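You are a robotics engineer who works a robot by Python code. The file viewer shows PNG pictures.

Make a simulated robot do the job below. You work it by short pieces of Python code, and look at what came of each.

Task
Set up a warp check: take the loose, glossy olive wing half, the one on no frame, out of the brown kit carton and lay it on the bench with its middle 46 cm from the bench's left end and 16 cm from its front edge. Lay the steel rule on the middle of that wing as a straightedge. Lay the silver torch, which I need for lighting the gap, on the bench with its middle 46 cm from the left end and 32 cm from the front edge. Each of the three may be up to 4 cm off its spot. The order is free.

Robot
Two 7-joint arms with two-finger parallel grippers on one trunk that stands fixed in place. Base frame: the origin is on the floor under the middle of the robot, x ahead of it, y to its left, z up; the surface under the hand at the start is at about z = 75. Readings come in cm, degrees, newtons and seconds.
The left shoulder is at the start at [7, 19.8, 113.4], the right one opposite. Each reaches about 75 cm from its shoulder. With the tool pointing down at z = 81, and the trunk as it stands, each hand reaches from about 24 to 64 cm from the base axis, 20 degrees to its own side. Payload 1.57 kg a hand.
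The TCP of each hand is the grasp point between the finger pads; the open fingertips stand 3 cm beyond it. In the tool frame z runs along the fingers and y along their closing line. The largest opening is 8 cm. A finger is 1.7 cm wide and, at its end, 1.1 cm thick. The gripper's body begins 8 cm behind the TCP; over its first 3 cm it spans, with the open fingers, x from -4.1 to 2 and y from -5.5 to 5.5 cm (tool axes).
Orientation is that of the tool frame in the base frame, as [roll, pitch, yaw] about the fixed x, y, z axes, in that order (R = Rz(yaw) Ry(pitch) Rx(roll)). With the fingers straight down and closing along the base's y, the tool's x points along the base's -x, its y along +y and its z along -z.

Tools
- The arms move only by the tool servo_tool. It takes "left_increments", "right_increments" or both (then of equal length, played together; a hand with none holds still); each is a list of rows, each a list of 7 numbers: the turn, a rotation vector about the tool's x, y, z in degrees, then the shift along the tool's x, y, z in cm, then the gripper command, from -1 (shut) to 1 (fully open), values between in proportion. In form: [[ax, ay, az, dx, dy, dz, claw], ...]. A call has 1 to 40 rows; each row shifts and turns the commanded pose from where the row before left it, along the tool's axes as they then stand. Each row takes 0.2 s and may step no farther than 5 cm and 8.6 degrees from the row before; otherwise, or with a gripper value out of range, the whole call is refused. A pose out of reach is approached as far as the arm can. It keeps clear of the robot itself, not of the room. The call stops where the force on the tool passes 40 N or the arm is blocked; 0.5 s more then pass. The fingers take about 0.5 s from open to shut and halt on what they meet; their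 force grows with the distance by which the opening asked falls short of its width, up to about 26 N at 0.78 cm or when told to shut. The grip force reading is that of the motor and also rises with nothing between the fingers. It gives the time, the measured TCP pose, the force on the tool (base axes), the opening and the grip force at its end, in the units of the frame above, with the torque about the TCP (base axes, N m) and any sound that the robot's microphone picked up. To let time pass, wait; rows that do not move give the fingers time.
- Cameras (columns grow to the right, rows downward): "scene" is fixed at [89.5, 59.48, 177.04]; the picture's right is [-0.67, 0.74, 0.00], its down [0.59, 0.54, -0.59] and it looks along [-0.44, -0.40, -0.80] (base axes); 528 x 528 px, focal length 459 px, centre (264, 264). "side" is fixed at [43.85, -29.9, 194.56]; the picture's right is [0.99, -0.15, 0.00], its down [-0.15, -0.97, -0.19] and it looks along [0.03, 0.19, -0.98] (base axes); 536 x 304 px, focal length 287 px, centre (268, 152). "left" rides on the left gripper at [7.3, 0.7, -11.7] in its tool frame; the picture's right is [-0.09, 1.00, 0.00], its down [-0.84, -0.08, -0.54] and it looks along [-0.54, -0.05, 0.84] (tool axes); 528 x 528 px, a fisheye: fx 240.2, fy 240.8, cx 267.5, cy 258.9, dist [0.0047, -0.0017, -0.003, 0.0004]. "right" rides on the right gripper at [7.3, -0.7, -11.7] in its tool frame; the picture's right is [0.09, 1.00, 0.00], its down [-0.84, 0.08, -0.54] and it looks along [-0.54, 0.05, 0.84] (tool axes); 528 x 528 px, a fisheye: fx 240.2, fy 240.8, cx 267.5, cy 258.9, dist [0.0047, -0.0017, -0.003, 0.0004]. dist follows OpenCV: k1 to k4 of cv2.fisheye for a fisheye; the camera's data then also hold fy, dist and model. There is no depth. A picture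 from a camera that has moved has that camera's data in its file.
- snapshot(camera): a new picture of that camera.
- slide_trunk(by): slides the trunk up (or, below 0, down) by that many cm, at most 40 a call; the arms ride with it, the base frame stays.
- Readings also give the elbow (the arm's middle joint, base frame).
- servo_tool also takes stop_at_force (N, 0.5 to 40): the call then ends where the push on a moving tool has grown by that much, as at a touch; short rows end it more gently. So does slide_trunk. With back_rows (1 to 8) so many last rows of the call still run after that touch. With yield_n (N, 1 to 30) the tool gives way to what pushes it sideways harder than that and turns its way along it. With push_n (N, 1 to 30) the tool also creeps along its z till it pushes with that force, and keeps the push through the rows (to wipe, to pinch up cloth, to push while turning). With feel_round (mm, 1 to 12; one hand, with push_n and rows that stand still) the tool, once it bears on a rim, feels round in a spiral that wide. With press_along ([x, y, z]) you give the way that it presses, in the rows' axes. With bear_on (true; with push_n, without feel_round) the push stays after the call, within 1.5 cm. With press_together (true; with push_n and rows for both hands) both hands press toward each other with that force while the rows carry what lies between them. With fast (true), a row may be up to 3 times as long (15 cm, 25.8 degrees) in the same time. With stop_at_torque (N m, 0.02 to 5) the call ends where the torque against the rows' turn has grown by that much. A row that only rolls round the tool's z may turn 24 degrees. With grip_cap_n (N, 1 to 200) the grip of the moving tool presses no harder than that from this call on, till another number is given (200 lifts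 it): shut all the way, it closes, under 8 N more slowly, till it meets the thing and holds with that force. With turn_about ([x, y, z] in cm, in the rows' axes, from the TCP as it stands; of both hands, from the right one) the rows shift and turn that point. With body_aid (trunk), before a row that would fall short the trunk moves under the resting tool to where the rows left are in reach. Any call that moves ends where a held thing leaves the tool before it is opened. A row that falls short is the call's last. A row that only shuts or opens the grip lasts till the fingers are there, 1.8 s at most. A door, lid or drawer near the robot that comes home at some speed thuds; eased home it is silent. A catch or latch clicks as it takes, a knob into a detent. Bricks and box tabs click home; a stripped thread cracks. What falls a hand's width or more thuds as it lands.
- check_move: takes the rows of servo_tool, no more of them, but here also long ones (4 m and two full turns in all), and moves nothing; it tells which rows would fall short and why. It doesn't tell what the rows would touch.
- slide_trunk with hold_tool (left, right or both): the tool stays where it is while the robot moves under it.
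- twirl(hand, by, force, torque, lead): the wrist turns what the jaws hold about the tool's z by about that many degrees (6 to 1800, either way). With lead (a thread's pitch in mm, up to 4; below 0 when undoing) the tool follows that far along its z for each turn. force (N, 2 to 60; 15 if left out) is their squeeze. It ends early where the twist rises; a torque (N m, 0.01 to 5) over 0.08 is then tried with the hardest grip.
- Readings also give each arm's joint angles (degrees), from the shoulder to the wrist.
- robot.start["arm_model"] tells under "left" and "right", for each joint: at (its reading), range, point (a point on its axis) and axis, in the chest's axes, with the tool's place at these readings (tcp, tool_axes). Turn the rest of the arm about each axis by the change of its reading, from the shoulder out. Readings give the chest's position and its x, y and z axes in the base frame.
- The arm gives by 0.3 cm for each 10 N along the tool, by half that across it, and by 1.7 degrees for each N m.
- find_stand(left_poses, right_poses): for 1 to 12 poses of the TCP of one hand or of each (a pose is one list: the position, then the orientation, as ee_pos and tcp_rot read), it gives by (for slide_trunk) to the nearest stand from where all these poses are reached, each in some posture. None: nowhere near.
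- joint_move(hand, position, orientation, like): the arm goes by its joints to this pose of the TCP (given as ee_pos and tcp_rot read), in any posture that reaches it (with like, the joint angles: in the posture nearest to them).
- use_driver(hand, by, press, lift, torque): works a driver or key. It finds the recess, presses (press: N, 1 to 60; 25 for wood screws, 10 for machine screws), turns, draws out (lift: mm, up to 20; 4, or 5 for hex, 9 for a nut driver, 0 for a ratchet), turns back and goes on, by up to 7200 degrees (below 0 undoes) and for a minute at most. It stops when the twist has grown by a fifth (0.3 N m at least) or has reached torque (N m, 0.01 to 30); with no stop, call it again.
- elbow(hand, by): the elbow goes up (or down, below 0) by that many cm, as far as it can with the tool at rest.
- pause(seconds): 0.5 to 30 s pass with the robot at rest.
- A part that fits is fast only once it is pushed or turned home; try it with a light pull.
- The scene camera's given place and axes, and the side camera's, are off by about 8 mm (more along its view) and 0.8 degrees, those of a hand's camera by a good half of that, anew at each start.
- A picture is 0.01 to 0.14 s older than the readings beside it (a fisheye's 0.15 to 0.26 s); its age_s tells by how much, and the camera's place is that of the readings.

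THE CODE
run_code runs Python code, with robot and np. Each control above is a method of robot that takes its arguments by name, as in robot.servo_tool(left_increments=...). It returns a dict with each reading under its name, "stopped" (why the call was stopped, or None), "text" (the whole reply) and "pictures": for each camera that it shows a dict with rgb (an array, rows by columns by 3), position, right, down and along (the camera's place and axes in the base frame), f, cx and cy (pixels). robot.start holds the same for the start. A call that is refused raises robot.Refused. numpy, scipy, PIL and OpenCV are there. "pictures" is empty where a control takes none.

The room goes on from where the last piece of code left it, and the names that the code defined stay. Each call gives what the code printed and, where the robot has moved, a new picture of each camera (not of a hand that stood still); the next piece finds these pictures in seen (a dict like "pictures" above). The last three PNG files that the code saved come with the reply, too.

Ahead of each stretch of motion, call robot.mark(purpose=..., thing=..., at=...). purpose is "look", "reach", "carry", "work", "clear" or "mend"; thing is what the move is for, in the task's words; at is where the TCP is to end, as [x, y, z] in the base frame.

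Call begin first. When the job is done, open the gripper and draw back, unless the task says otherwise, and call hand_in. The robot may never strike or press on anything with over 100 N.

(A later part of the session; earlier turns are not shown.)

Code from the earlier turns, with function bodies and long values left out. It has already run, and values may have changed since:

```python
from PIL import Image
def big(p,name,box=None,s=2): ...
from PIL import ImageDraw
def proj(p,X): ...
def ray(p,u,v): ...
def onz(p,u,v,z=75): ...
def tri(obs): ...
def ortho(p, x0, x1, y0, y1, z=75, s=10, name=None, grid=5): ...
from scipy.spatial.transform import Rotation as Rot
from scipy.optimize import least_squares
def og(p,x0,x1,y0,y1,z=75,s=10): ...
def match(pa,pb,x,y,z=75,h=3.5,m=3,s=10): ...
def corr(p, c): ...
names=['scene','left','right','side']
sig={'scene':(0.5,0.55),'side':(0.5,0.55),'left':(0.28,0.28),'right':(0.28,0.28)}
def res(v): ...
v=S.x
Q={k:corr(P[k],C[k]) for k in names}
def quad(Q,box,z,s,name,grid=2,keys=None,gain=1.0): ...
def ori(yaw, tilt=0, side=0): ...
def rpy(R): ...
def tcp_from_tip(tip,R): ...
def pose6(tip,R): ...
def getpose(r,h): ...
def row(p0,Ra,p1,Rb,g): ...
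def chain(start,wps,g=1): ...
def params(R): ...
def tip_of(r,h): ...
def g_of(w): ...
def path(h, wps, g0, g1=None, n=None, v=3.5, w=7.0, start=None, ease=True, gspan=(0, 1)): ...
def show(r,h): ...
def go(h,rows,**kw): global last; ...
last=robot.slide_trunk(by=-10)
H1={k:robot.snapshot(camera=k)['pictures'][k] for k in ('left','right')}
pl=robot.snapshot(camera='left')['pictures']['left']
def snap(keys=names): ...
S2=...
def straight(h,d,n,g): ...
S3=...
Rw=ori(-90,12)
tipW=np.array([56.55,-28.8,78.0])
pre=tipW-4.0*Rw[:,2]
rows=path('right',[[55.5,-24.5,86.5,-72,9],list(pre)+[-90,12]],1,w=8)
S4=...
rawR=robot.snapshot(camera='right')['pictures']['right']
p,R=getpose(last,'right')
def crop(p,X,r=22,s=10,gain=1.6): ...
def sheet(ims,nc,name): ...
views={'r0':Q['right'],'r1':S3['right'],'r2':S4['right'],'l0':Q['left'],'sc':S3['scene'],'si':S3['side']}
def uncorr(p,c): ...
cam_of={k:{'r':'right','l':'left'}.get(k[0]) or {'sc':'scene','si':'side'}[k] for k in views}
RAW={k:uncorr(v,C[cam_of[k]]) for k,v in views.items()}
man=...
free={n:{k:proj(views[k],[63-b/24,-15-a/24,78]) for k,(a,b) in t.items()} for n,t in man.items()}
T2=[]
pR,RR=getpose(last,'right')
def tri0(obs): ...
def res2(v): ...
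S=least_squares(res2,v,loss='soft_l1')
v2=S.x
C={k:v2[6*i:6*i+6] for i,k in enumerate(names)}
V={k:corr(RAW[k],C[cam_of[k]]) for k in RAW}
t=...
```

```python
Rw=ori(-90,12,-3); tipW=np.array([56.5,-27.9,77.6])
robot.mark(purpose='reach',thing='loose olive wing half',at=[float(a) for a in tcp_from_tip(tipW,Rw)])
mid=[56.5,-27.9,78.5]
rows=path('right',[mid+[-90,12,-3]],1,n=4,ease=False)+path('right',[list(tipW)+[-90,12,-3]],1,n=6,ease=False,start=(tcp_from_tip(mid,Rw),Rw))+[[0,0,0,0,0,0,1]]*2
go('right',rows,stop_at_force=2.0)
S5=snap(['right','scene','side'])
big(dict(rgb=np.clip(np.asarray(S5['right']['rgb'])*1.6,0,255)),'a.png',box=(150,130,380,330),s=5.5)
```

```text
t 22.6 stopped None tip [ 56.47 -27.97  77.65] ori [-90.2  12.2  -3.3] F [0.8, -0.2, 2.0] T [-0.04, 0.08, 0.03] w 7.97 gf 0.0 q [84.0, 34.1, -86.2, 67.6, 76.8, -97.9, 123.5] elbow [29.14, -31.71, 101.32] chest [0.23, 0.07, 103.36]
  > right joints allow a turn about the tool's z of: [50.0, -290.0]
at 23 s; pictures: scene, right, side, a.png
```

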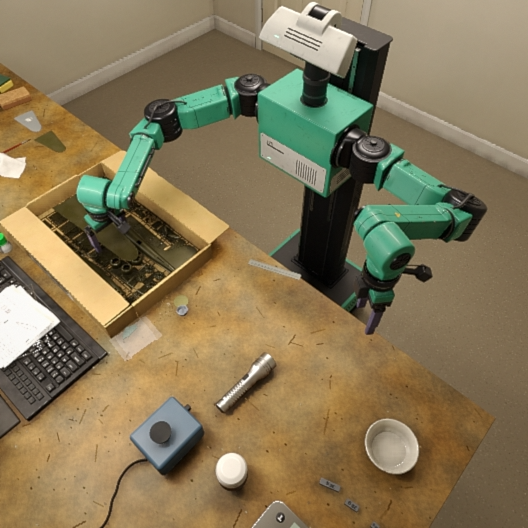

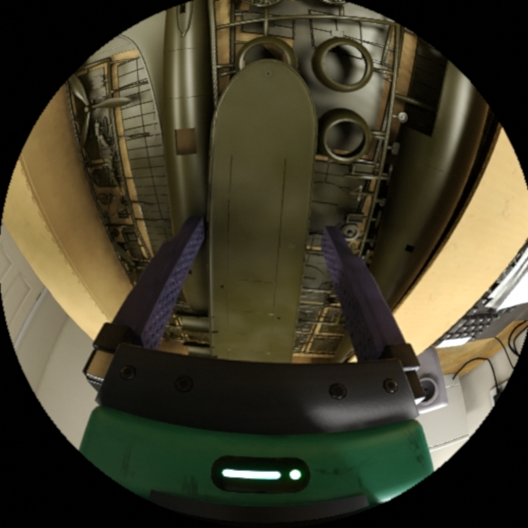

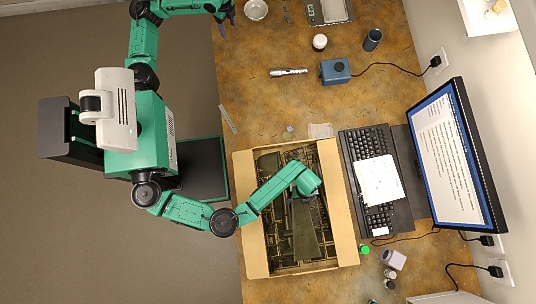

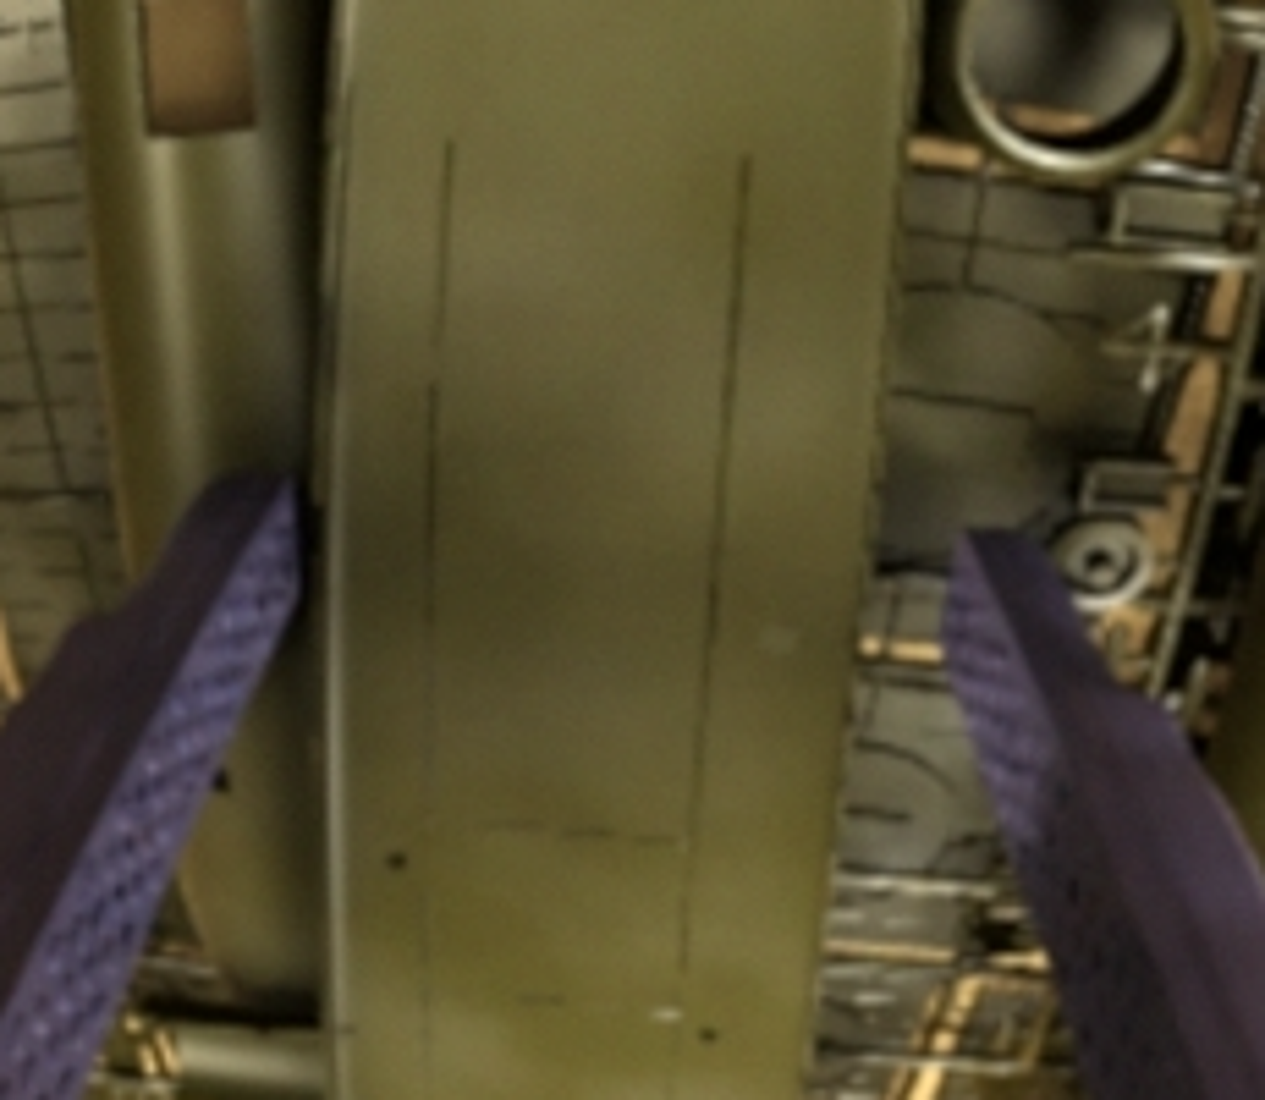

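```python
go('right',[[0,0,0,0,0,0,-1]]*2,grip_cap_n=14)
S6=snap(['right','scene','side'])
big(dict(rgb=np.clip(np.asarray(S6['right']['rgb'])*1.6,0,255)),'a.png',box=(110,40,420,370),s=4)
```

```text
t 24.1 stopped None tip [ 56.44 -28.01  77.61] ori [-90.2  12.1  -3.2] F [-0.2, 0.7, -0.1] T [0.03, -0.01, 0.0] w 6.42 gf 12.8 q [83.9, 34.4, -86.0, 68.0, 76.8, -97.8, 123.6] elbow [29.53, -31.75, 101.01] chest [0.24, 0.06, 103.36]
  > right joints allow a turn about the tool's z of: [50.0, -290.0]
at 24 s; pictures: scene, right, side, a.png
```

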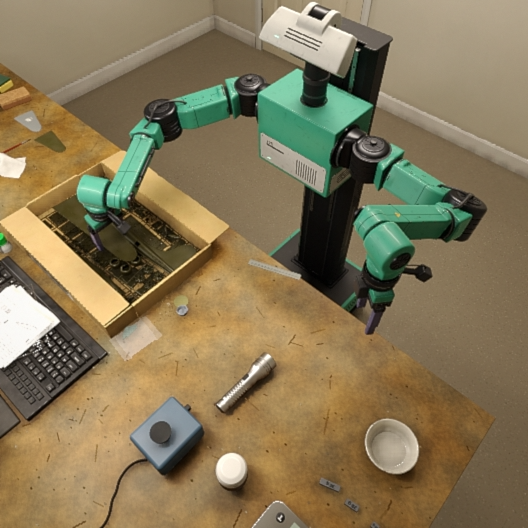

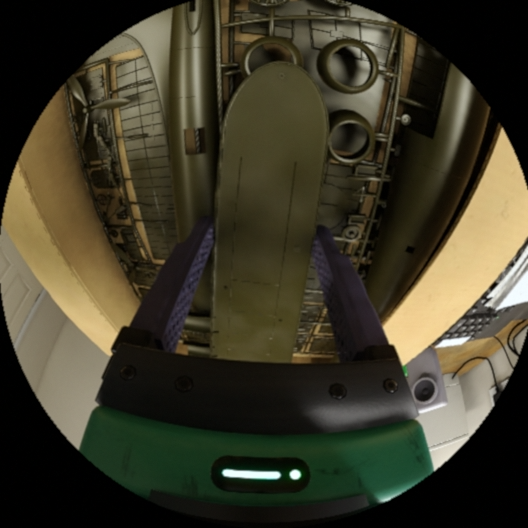

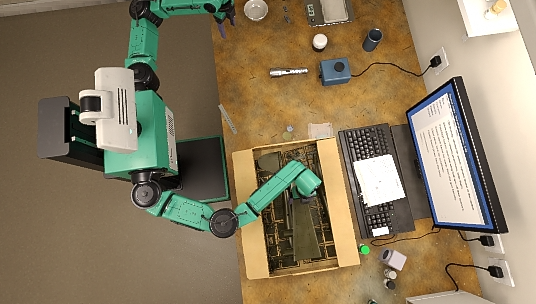

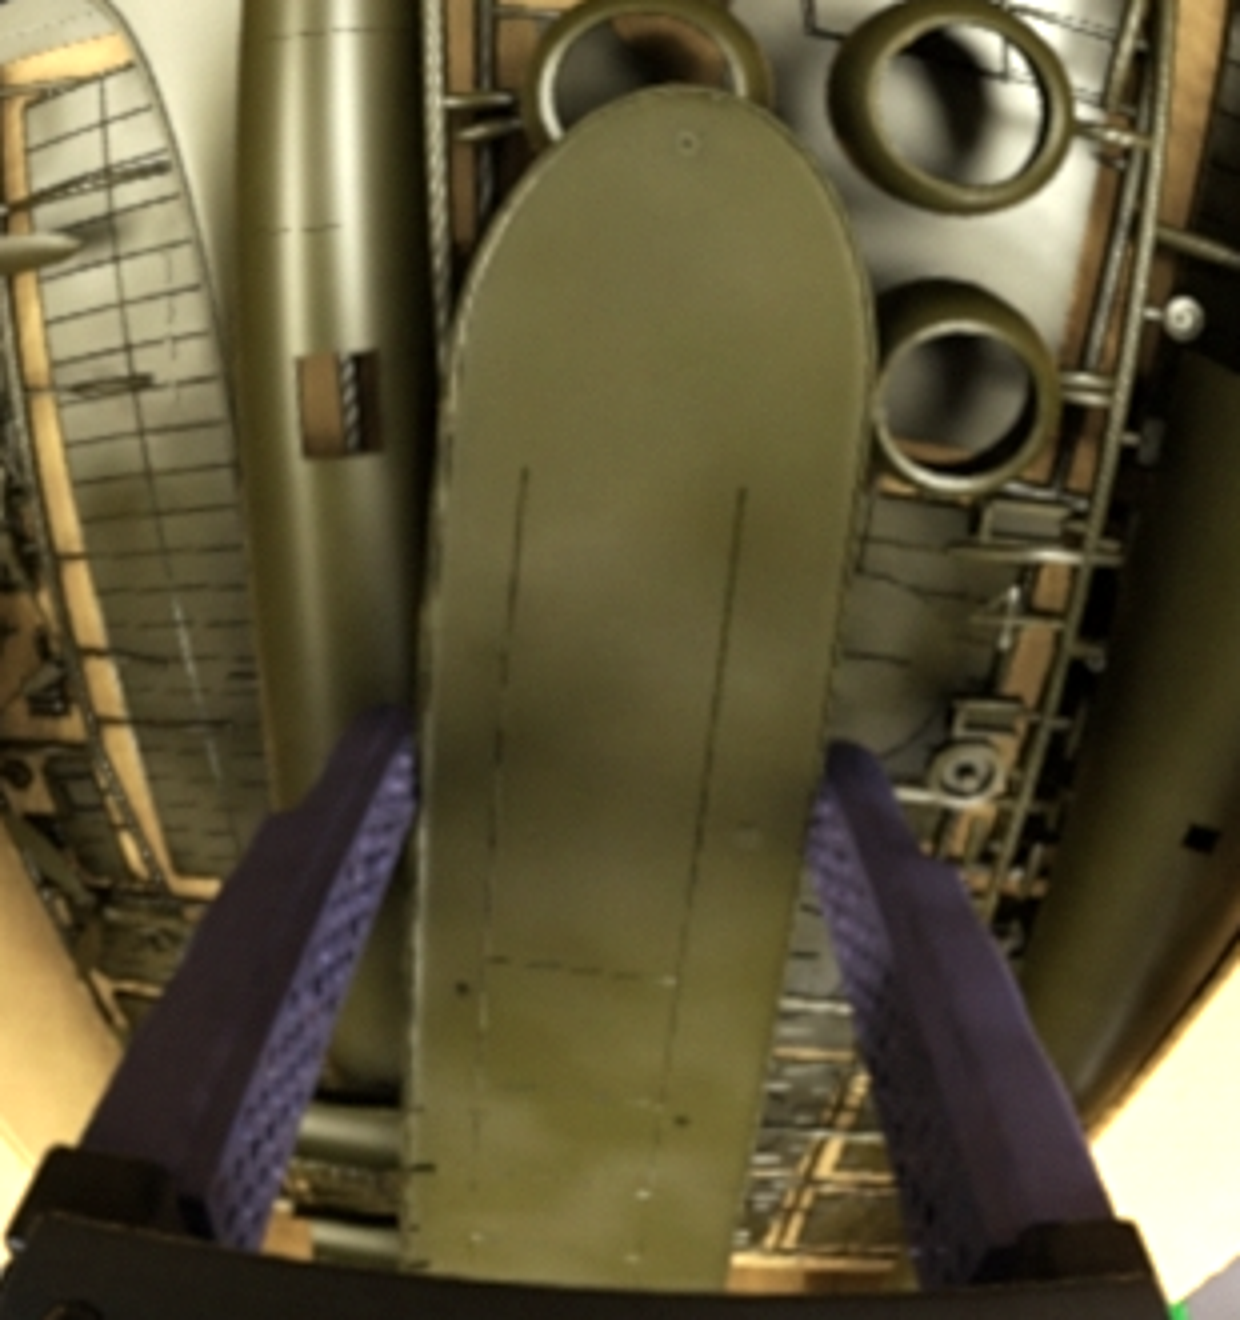

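```python
robot.mark(purpose='carry',thing='loose olive wing half',at=[float(a) for a in tcp_from_tip([44.7,21.5,75.5],ori(90,12,-3))])
rows=path('right',[[56.45,-27.0,81.6,-90,12,-3]],-1,n=5)
go('right',rows)
S7=snap(['right','scene','side'])
sheet([Image.fromarray(np.clip(np.asarray(s['right']['rgb'])*1.6,0,255).astype(np.uint8)).crop((150,30,380,370)).resize((690,1020),Image.BICUBIC) for s in (S6,S7)],2,'a.png')
big(S7['scene'],'c.png',box=(0,130,240,350),s=4)
```

```text
t 25.6 stopped None tip [ 56.54 -26.91  81.46] ori [-89.7  12.1  -3.3] F [0.2, -0.2, -0.2] T [0.04, 0.01, -0.02] w 6.42 gf 12.6 q [89.1, 33.4, -86.7, 68.4, 79.9, -101.6, 124.1] elbow [29.41, -31.15, 103.22] chest [0.26, 0.07, 103.32]
  > right joints allow a turn about the tool's z of: [50.0, -290.0]
at 26 s; pictures: scene, right, side, a.png, c.png
```

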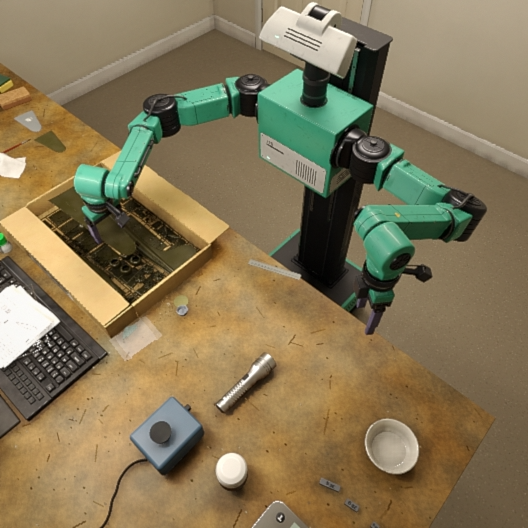

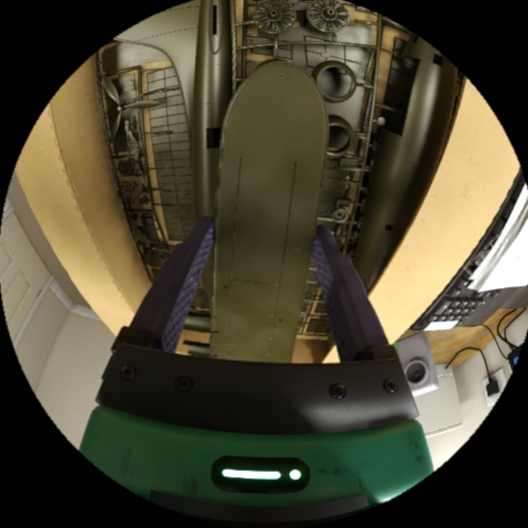

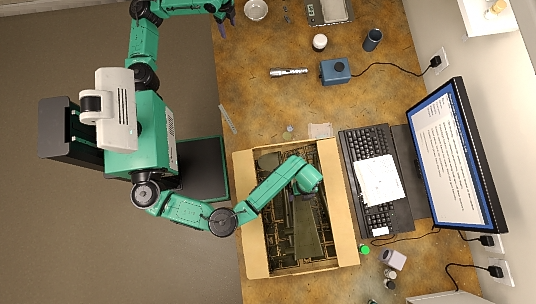

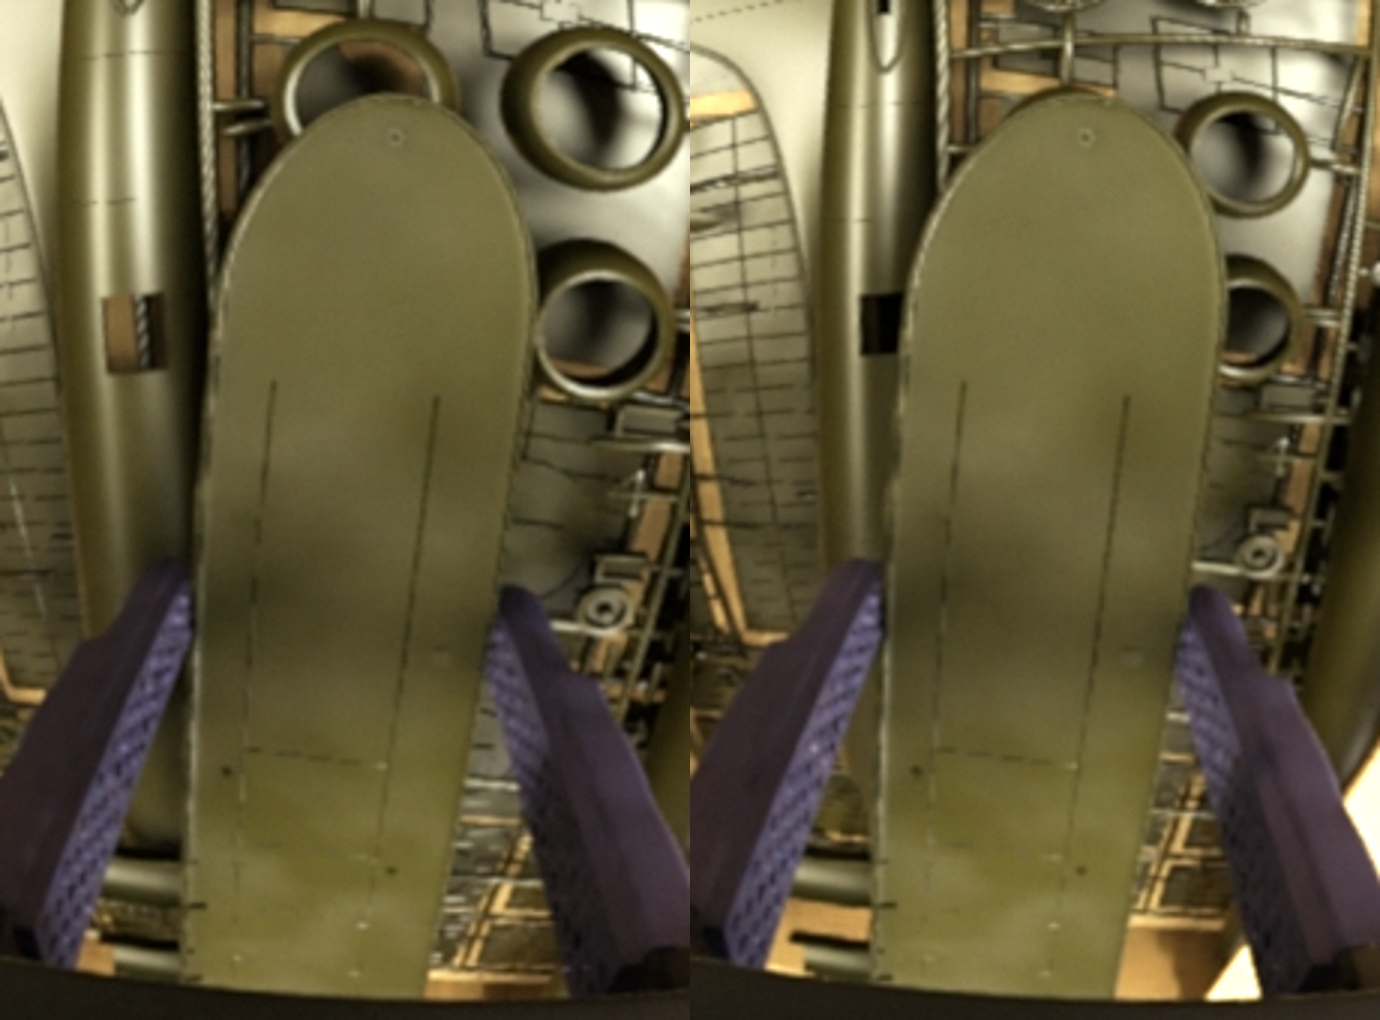

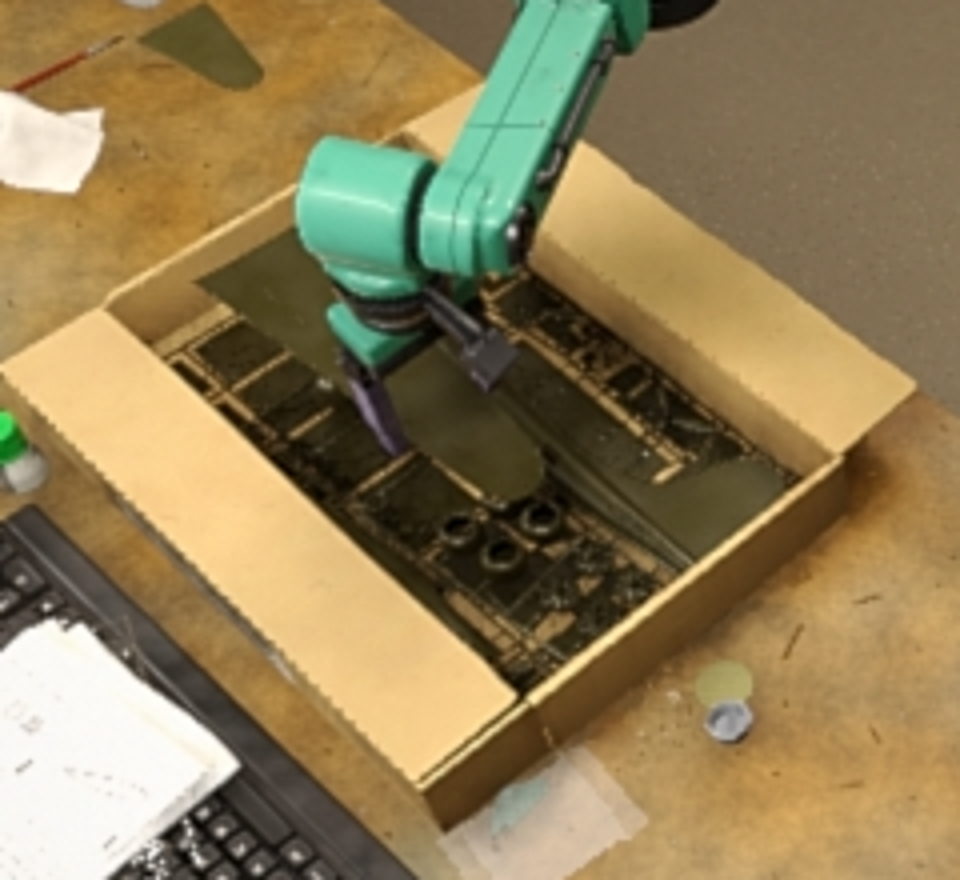

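```python
pG=tcp_from_tip([56.44,-28.01,77.61],ori(-90.2,12.1,-3.2)); RG=ori(-90.2,12.1,-3.2)
outline=np.array([[56.5,-17.6,78.1],[53.8,-21,78.1],[52,-38,78.1],[48.2,-38.5,78.1],[48.2,-41.3,78.1],[47.4,-46,78.1],[47.4,-48.6,78.1],[50.8,-50.4,78.1],[61.6,-50.4,78.1],[59,-21,78.1]])
loc=(outline-pG)@RG
wp=[[55.6,-24,86,-82,12,-3],[50,-5,87.5,-8,12,-3],[45.6,15,85.5,72,12,-3],[44.6,20.8,81.5,90,12,-2],[44.6,21.4,76.8,91,12,-1]]
rows=path('right',wp,-1,v=3,w=7)
p,R=getpose(last,'right'); mn=[99,99,99]
tor=np.array([[x,28.6,77.3] for x in np.arange(53.3,70,.5)]); lt=tip_of(last,'left')
for r_ in rows:
    p=p+R@np.array(r_[3:6]); R=R@Rot.from_rotvec(np.radians(r_[:3])).as_matrix(); X=p+loc@R.T
    X=np.concatenate([np.linspace(X[i],X[(i+1)%len(X)],12) for i in range(len(X))])
    d=np.hypot(np.maximum(53.3-X[:,0],0),np.maximum(np.hypot(X[:,1]-28.6,X[:,2]-77.3)-2.3,0)).min()
    mn=[min(mn[0],d),min(mn[1],np.linalg.norm(X-lt,axis=1).min()),min(mn[2],75-X[:,0].max())]
t=robot.check_move(right_increments=rows)['text']; print(len(rows),mn,t)
if 'every row' in t and mn[0]>1 and mn[1]>6:
    go('right',rows)
    S8=snap(); quad(S8,(28,72,2,56),76.8,13,'b.png',grid=5)
```

```text
34 [np.float64(1.4397474386867803), np.float64(8.858051823259414), np.float64(1.3783255271040957)] every row is in reach
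t 32.9 stopped None tip [44.68 21.43 76.68] ori [90.7 12.1 -1.3] F [-0.1, 0.7, -0.7] T [-0.06, 0.02, 0.0] w 6.42 gf 12.5 q [82.7, -16.7, -87.8, 61.8, 83.0, -78.2, -12.5] elbow [30.1, -10.33, 100.4] chest [0.26, 0.27, 103.48]
  > right joints allow a turn about the tool's z of: [180.0, -160.0]
at 33 s; pictures: scene, right, side, b.png
```

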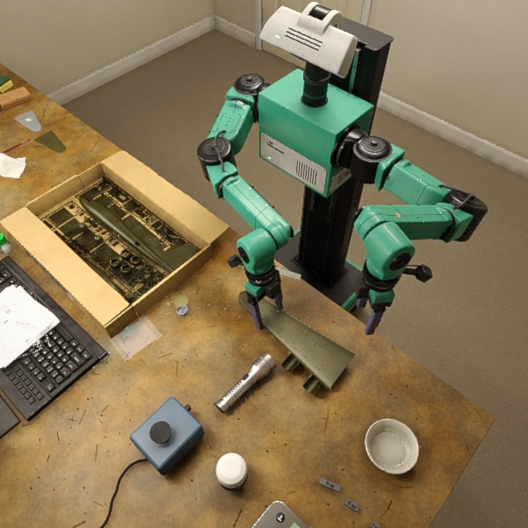

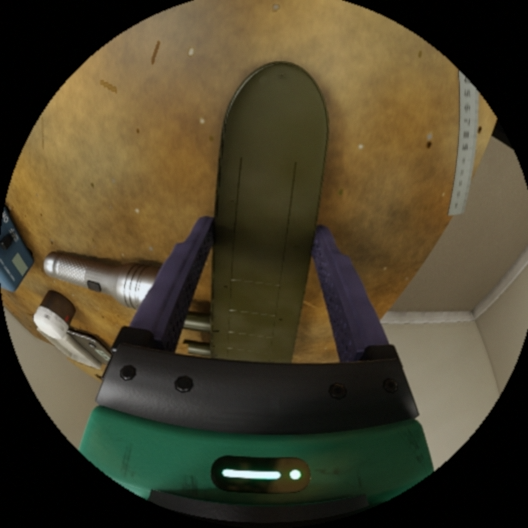

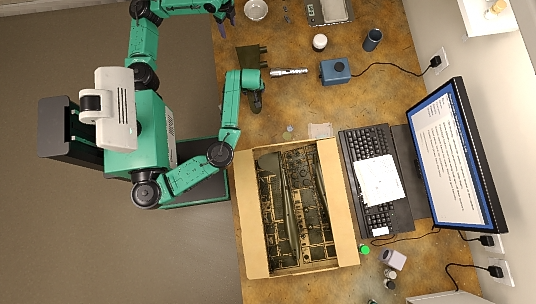

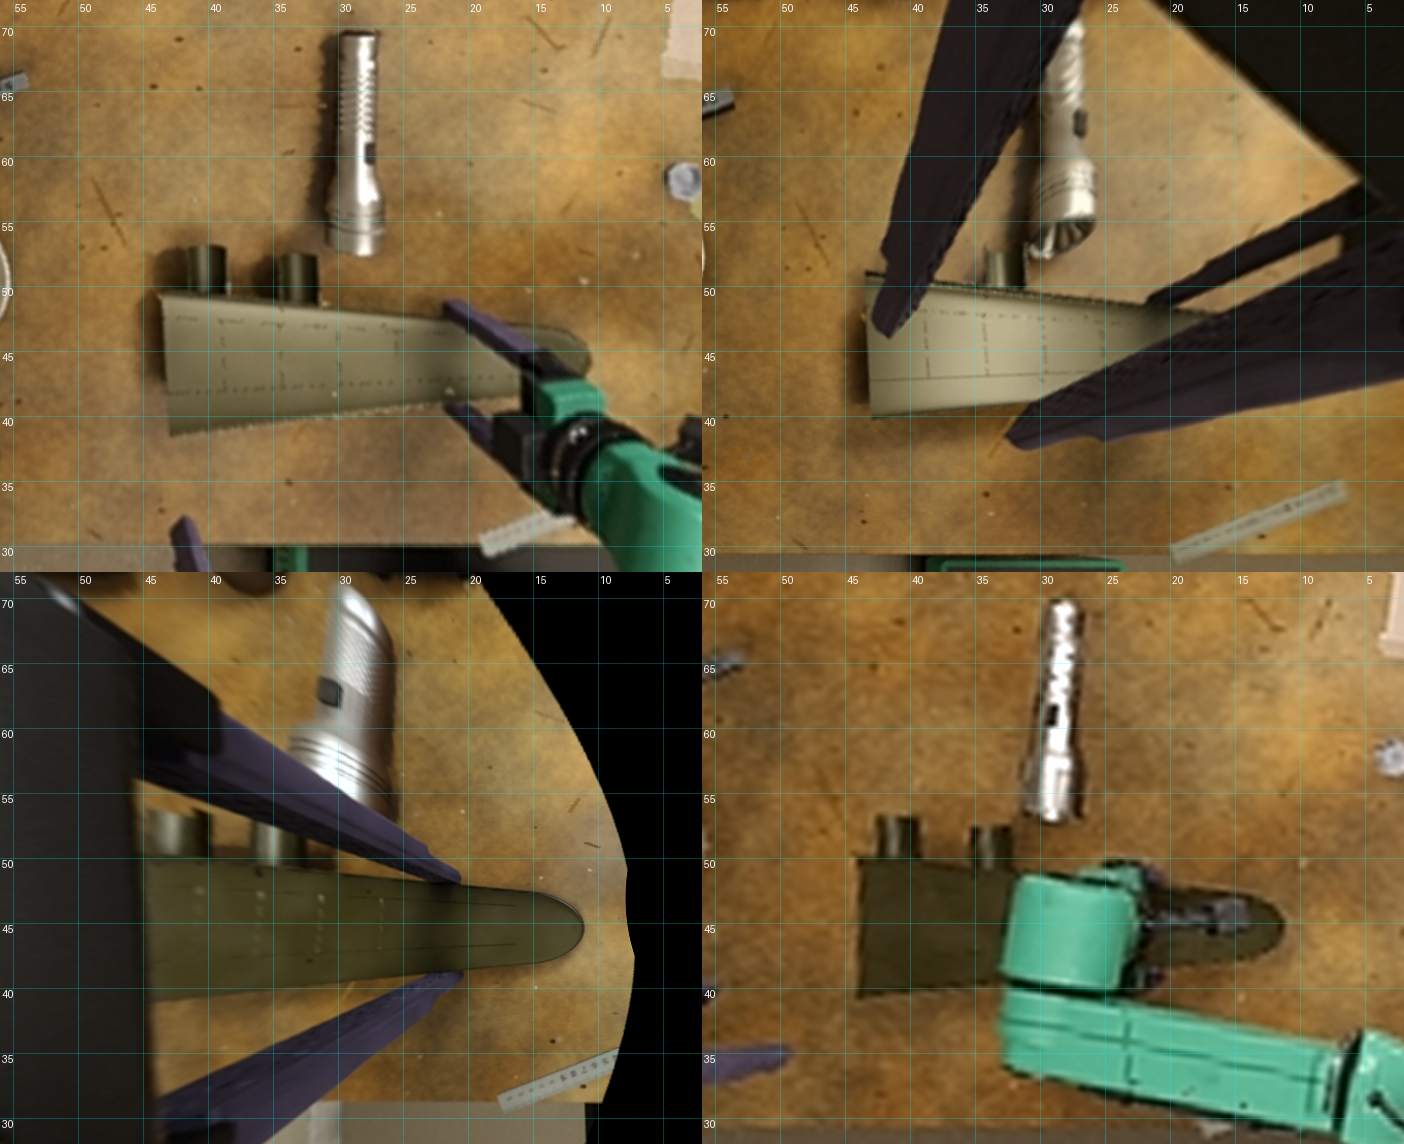

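```python
rows=path('right',[[44.65,21.7,75.15,90.7,12,-1]],-1,n=8,ease=False)+[[0,0,0,0,0,0,-1]]*2
go('right',rows,stop_at_force=2.0)
```

```text
t 35.2 stopped None tip [44.7  21.73 75.25] ori [90.8 12.1 -1.3] F [0.5, -0.5, -0.1] T [-0.02, 0.03, -0.01] w 6.42 gf 12.5 q [81.1, -17.9, -88.9, 59.8, 82.3, -77.0, -13.2] elbow [29.81, -9.56, 100.04] chest [0.26, 0.27, 103.48]
  > right joints allow a turn about the tool's z of: [190.0, -150.0]
at 35 s; pictures: scene, right, side
```

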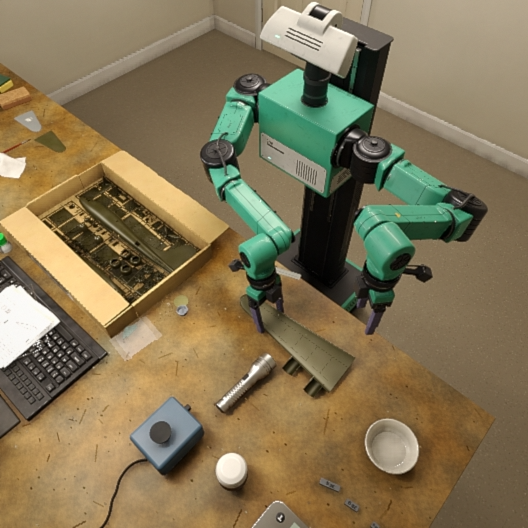

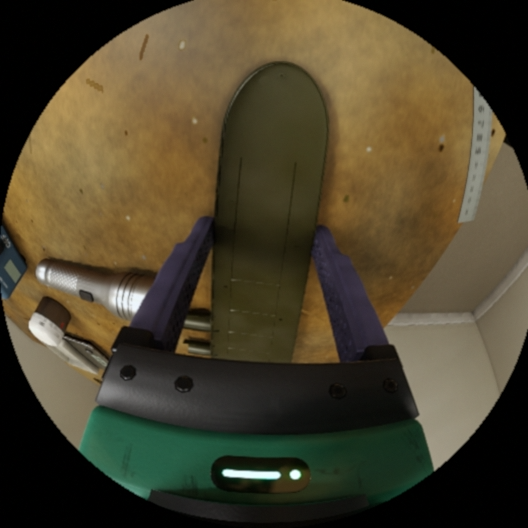

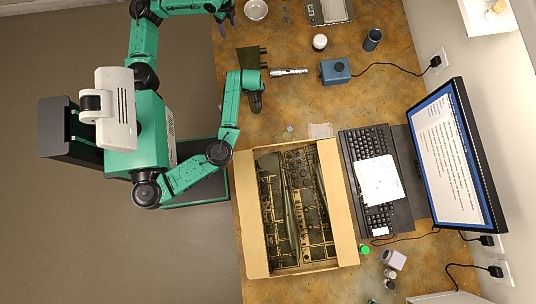

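```python
parkR=[48,-14,89,25,4,0]
robot.mark(purpose='clear',thing='loose olive wing half',at=[float(a) for a in tcp_from_tip(parkR[:3],ori(*parkR[3:]))])
rows=[[0,0,0,0,0,0,1]]+path('right',[[44.65,20.8,79.5,90.7,12,-1],[45.5,10,86,75,10,0],parkR],1)
t=robot.check_move(right_increments=rows)['text']; print(len(rows),t)
if 'every row' in t:
    go('right',rows)
    S9=snap(); quad(S9,(26,72,0,54),75.5,13,'b.png',grid=5)
    quad(S9,(26,38,0,22),75.1,30,'c.png')
```

```text
16 every row is in reach
t 39.1 stopped None tip [ 47.99 -14.15  89.09] ori [25.1  3.5  0.2] F [-0.2, -0.9, 0.1] T [0.01, -0.02, 0.01] w 8.0 gf 0.1 q [95.0, 44.9, -77.6, 106.6, 95.9, -101.2, 37.6] elbow [26.31, -35.56, 105.49] chest [0.2, 0.15, 103.16]
  > right joints allow a turn about the tool's z of: [130.0, -210.0]
at 39 s; pictures: scene, right, side, b.png, c.png
```

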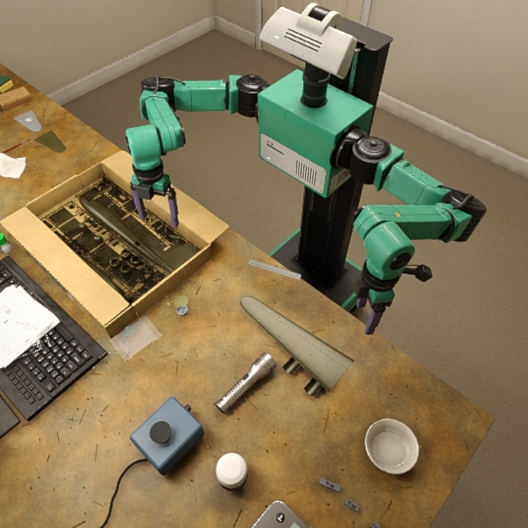

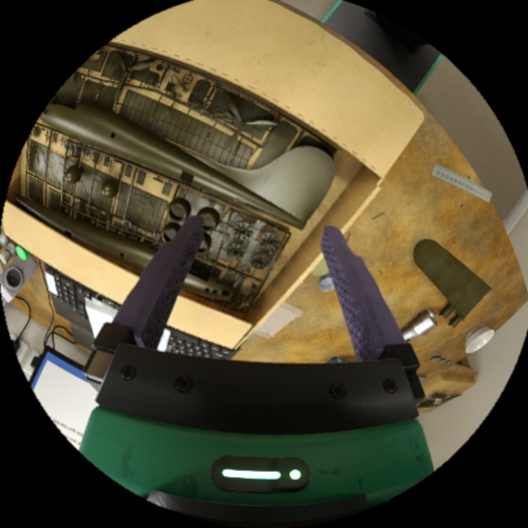

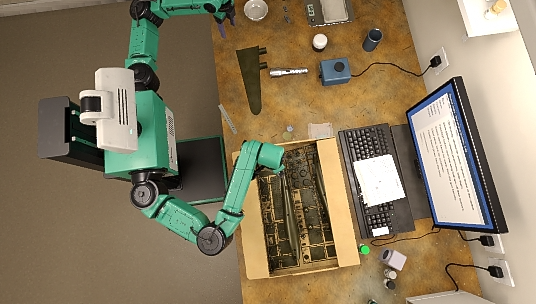

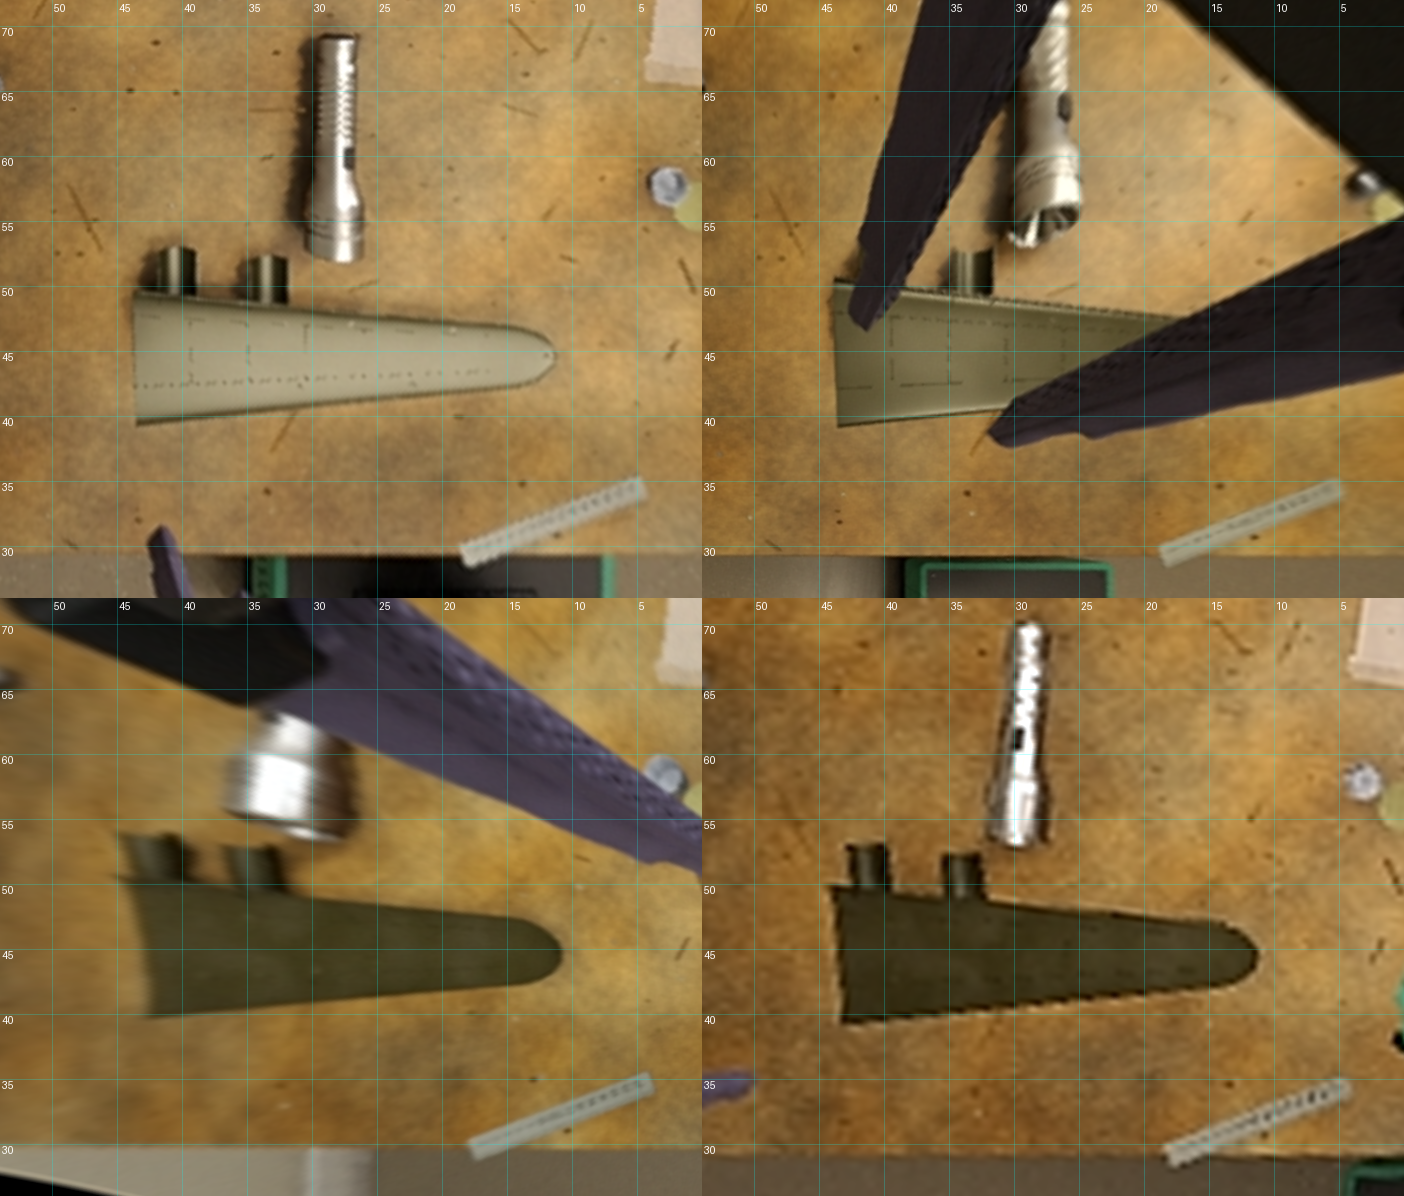

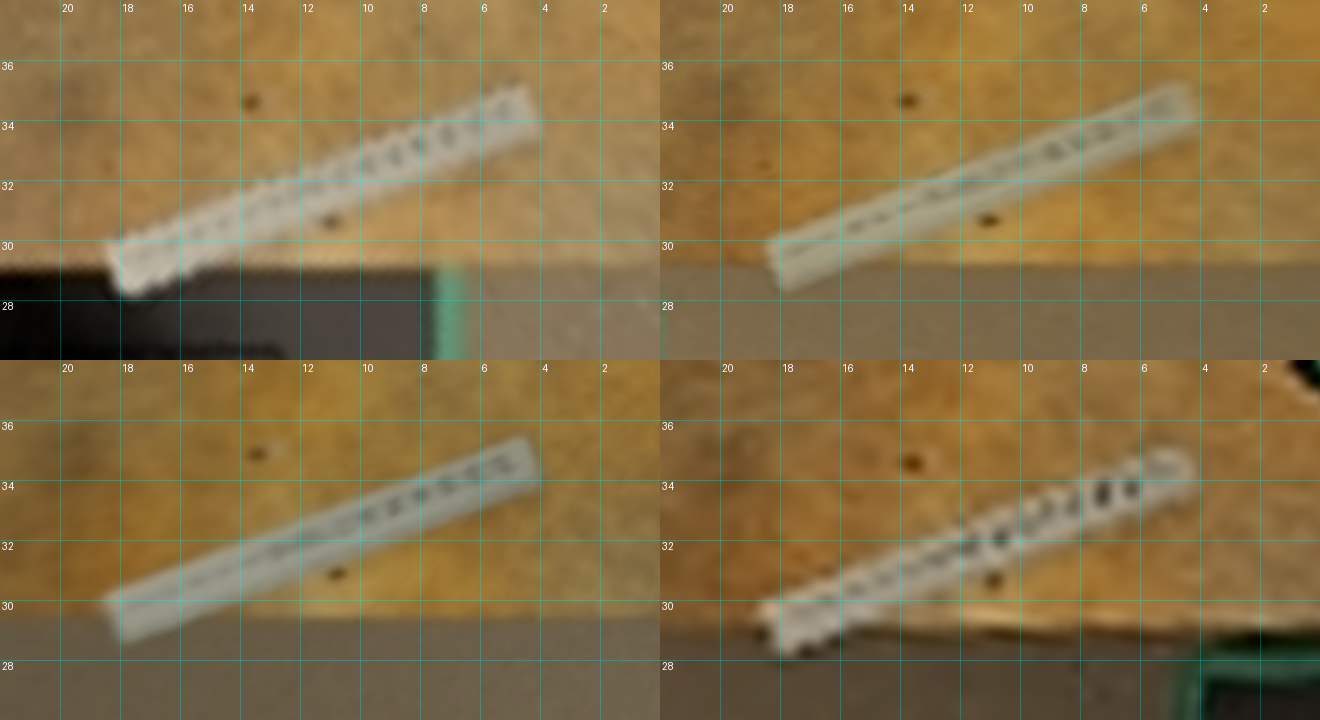

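```python
Rr=ori(-69.4,0)
robot.mark(purpose='reach',thing='steel rule',at=[31.8,11.2,78.0])
rows=path('left',[[32.8,16,83,-64,0],[31.8,11.2,77.5,-69.4,0]],g_of(5.5),g_of(3.2))
rows2=path('left',[[31.8,11.2,74.9,-69.4,0],[33,13,79,-72,0],[44.9,28,79,-90,0],[44.9,28,75.7,-90,0]],0,start=(tcp_from_tip([31.8,11.2,77.5],Rr),Rr))
t=robot.check_move(left_increments=rows+rows2)['text']; print(len(rows),t)
if 'every row' in t:
    go('left',rows)
    S10=snap(); quad(S10,(26,38,0,22),75.1,30,'c.png')
    big(S10['left'],'a.png',box=(130,40,400,370),s=3.5)
```

```text
13 left hand would fall short: row 10, 14 (row 10: joint 3, 4 at its end (1 is at the shoulder); short by 3.3 cm and 3.0 degrees; another posture of the arm reaches the last pose; with body_aid the robot looks for a place from which the rows are in reach)
at 39 s; pictures: scene, side
```

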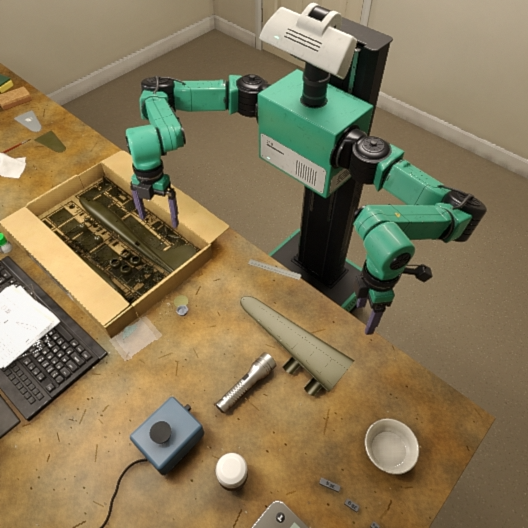

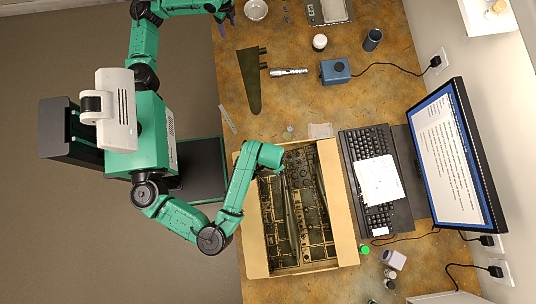

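```python
for up in (0,5,8,10,12):
    d=-up
    rows=path('left',[[34,17,84+d,-64,0],[31.8,11.2,77.5+d,-69.4,0]],g_of(5.5),g_of(3.2))
    rows2=chain((tcp_from_tip([31.8,11.2,77.5+d],Rr),Rr),[([31.8,11.2,74.8+d],Rr),([33,12.5,78.5+d],Rr),([39,20,80+d],ori(-80)),([44.9,28,79+d],ori(-90)),([44.9,28,75.7+d],ori(-90))])
    print(up,len(rows),robot.check_move(left_increments=rows+rows2)['text'])
```

```text
0 13 left hand would fall short: row 14 (row 14: joint 3, 4 at its end (1 is at the shoulder); short by 2.6 cm and 0.0 degrees; another posture of the arm reaches the last pose; with body_aid the robot looks for a place from which the rows are in reach)
5 13 left hand would fall short: row 10, 11 (row 10: joint 4, 6 at its end (1 is at the shoulder); short by 2.5 cm and 2.0 degrees; another posture of the arm reaches the last pose; with body_aid the robot looks for a place from which the rows are in reach)
8 14 every row is in reach
10 14 every row is in reach
12 15 every row is in reach
at 39 s; pictures: scene, side
```

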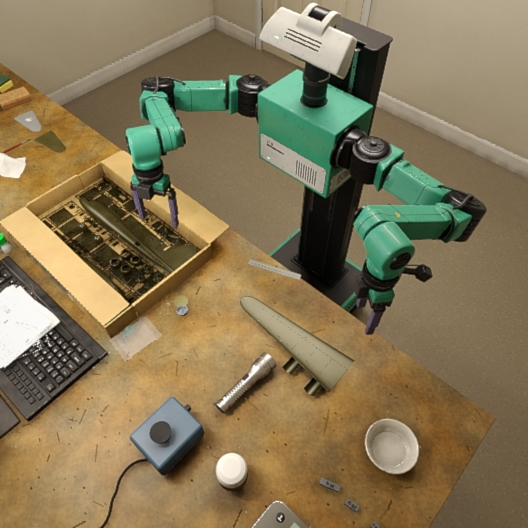

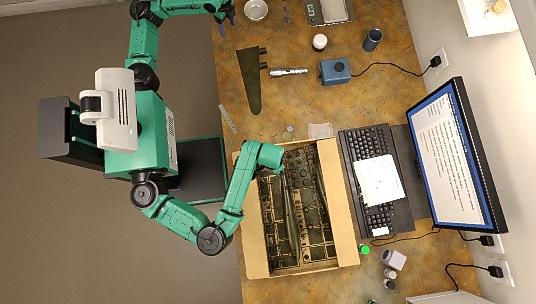

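```python
robot.mark(purpose='reach',thing='steel rule',at=[31.8,11.2,78.0])
last=robot.slide_trunk(by=10); show(last,'left')
rows=path('left',[[34,17,84,-64,0],[31.8,11.2,77.3,-69.4,0]],g_of(5.5),g_of(3.2))
t=robot.check_move(left_increments=rows)['text']; print(len(rows),t)
if 'every row' in t:
    go('left',rows)
    S10=snap(); quad(S10,(26,38,0,22),75.1,30,'c.png')
    big(S10['left'],'a.png',box=(130,40,400,370),s=3.5)
```

```text
t 40.8 stopped None tip [ 38.02  42.11 101.87] ori [-40.1   0.1   0. ] F [0.5, -0.6, -0.3] T [0.0, 0.01, 0.01] w 5.49 gf 0.1 q [89.1, 88.1, -64.7, 110.0, 98.6, -112.7, -16.6] elbow [10.49, 45.03, 114.35] chest [0.22, 0.07, 113.33]
14 every row is in reach
t 44.0 stopped None tip [31.63 11.21 77.15] ori [-69.2  -0.1  -0.2] F [0.3, -0.3, -0.4] T [-0.01, -0.02, -0.01] w 3.36 gf 0.1 q [62.0, 55.3, -94.4, 139.1, 58.8, -84.7, 16.7] elbow [21.48, 38.8, 105.27] chest [0.2, -0.05, 113.46]
  > left joints allow a turn about the tool's z of: [190.0, -160.0]
at 44 s; pictures: scene, right, left, side, c.png, a.png
```

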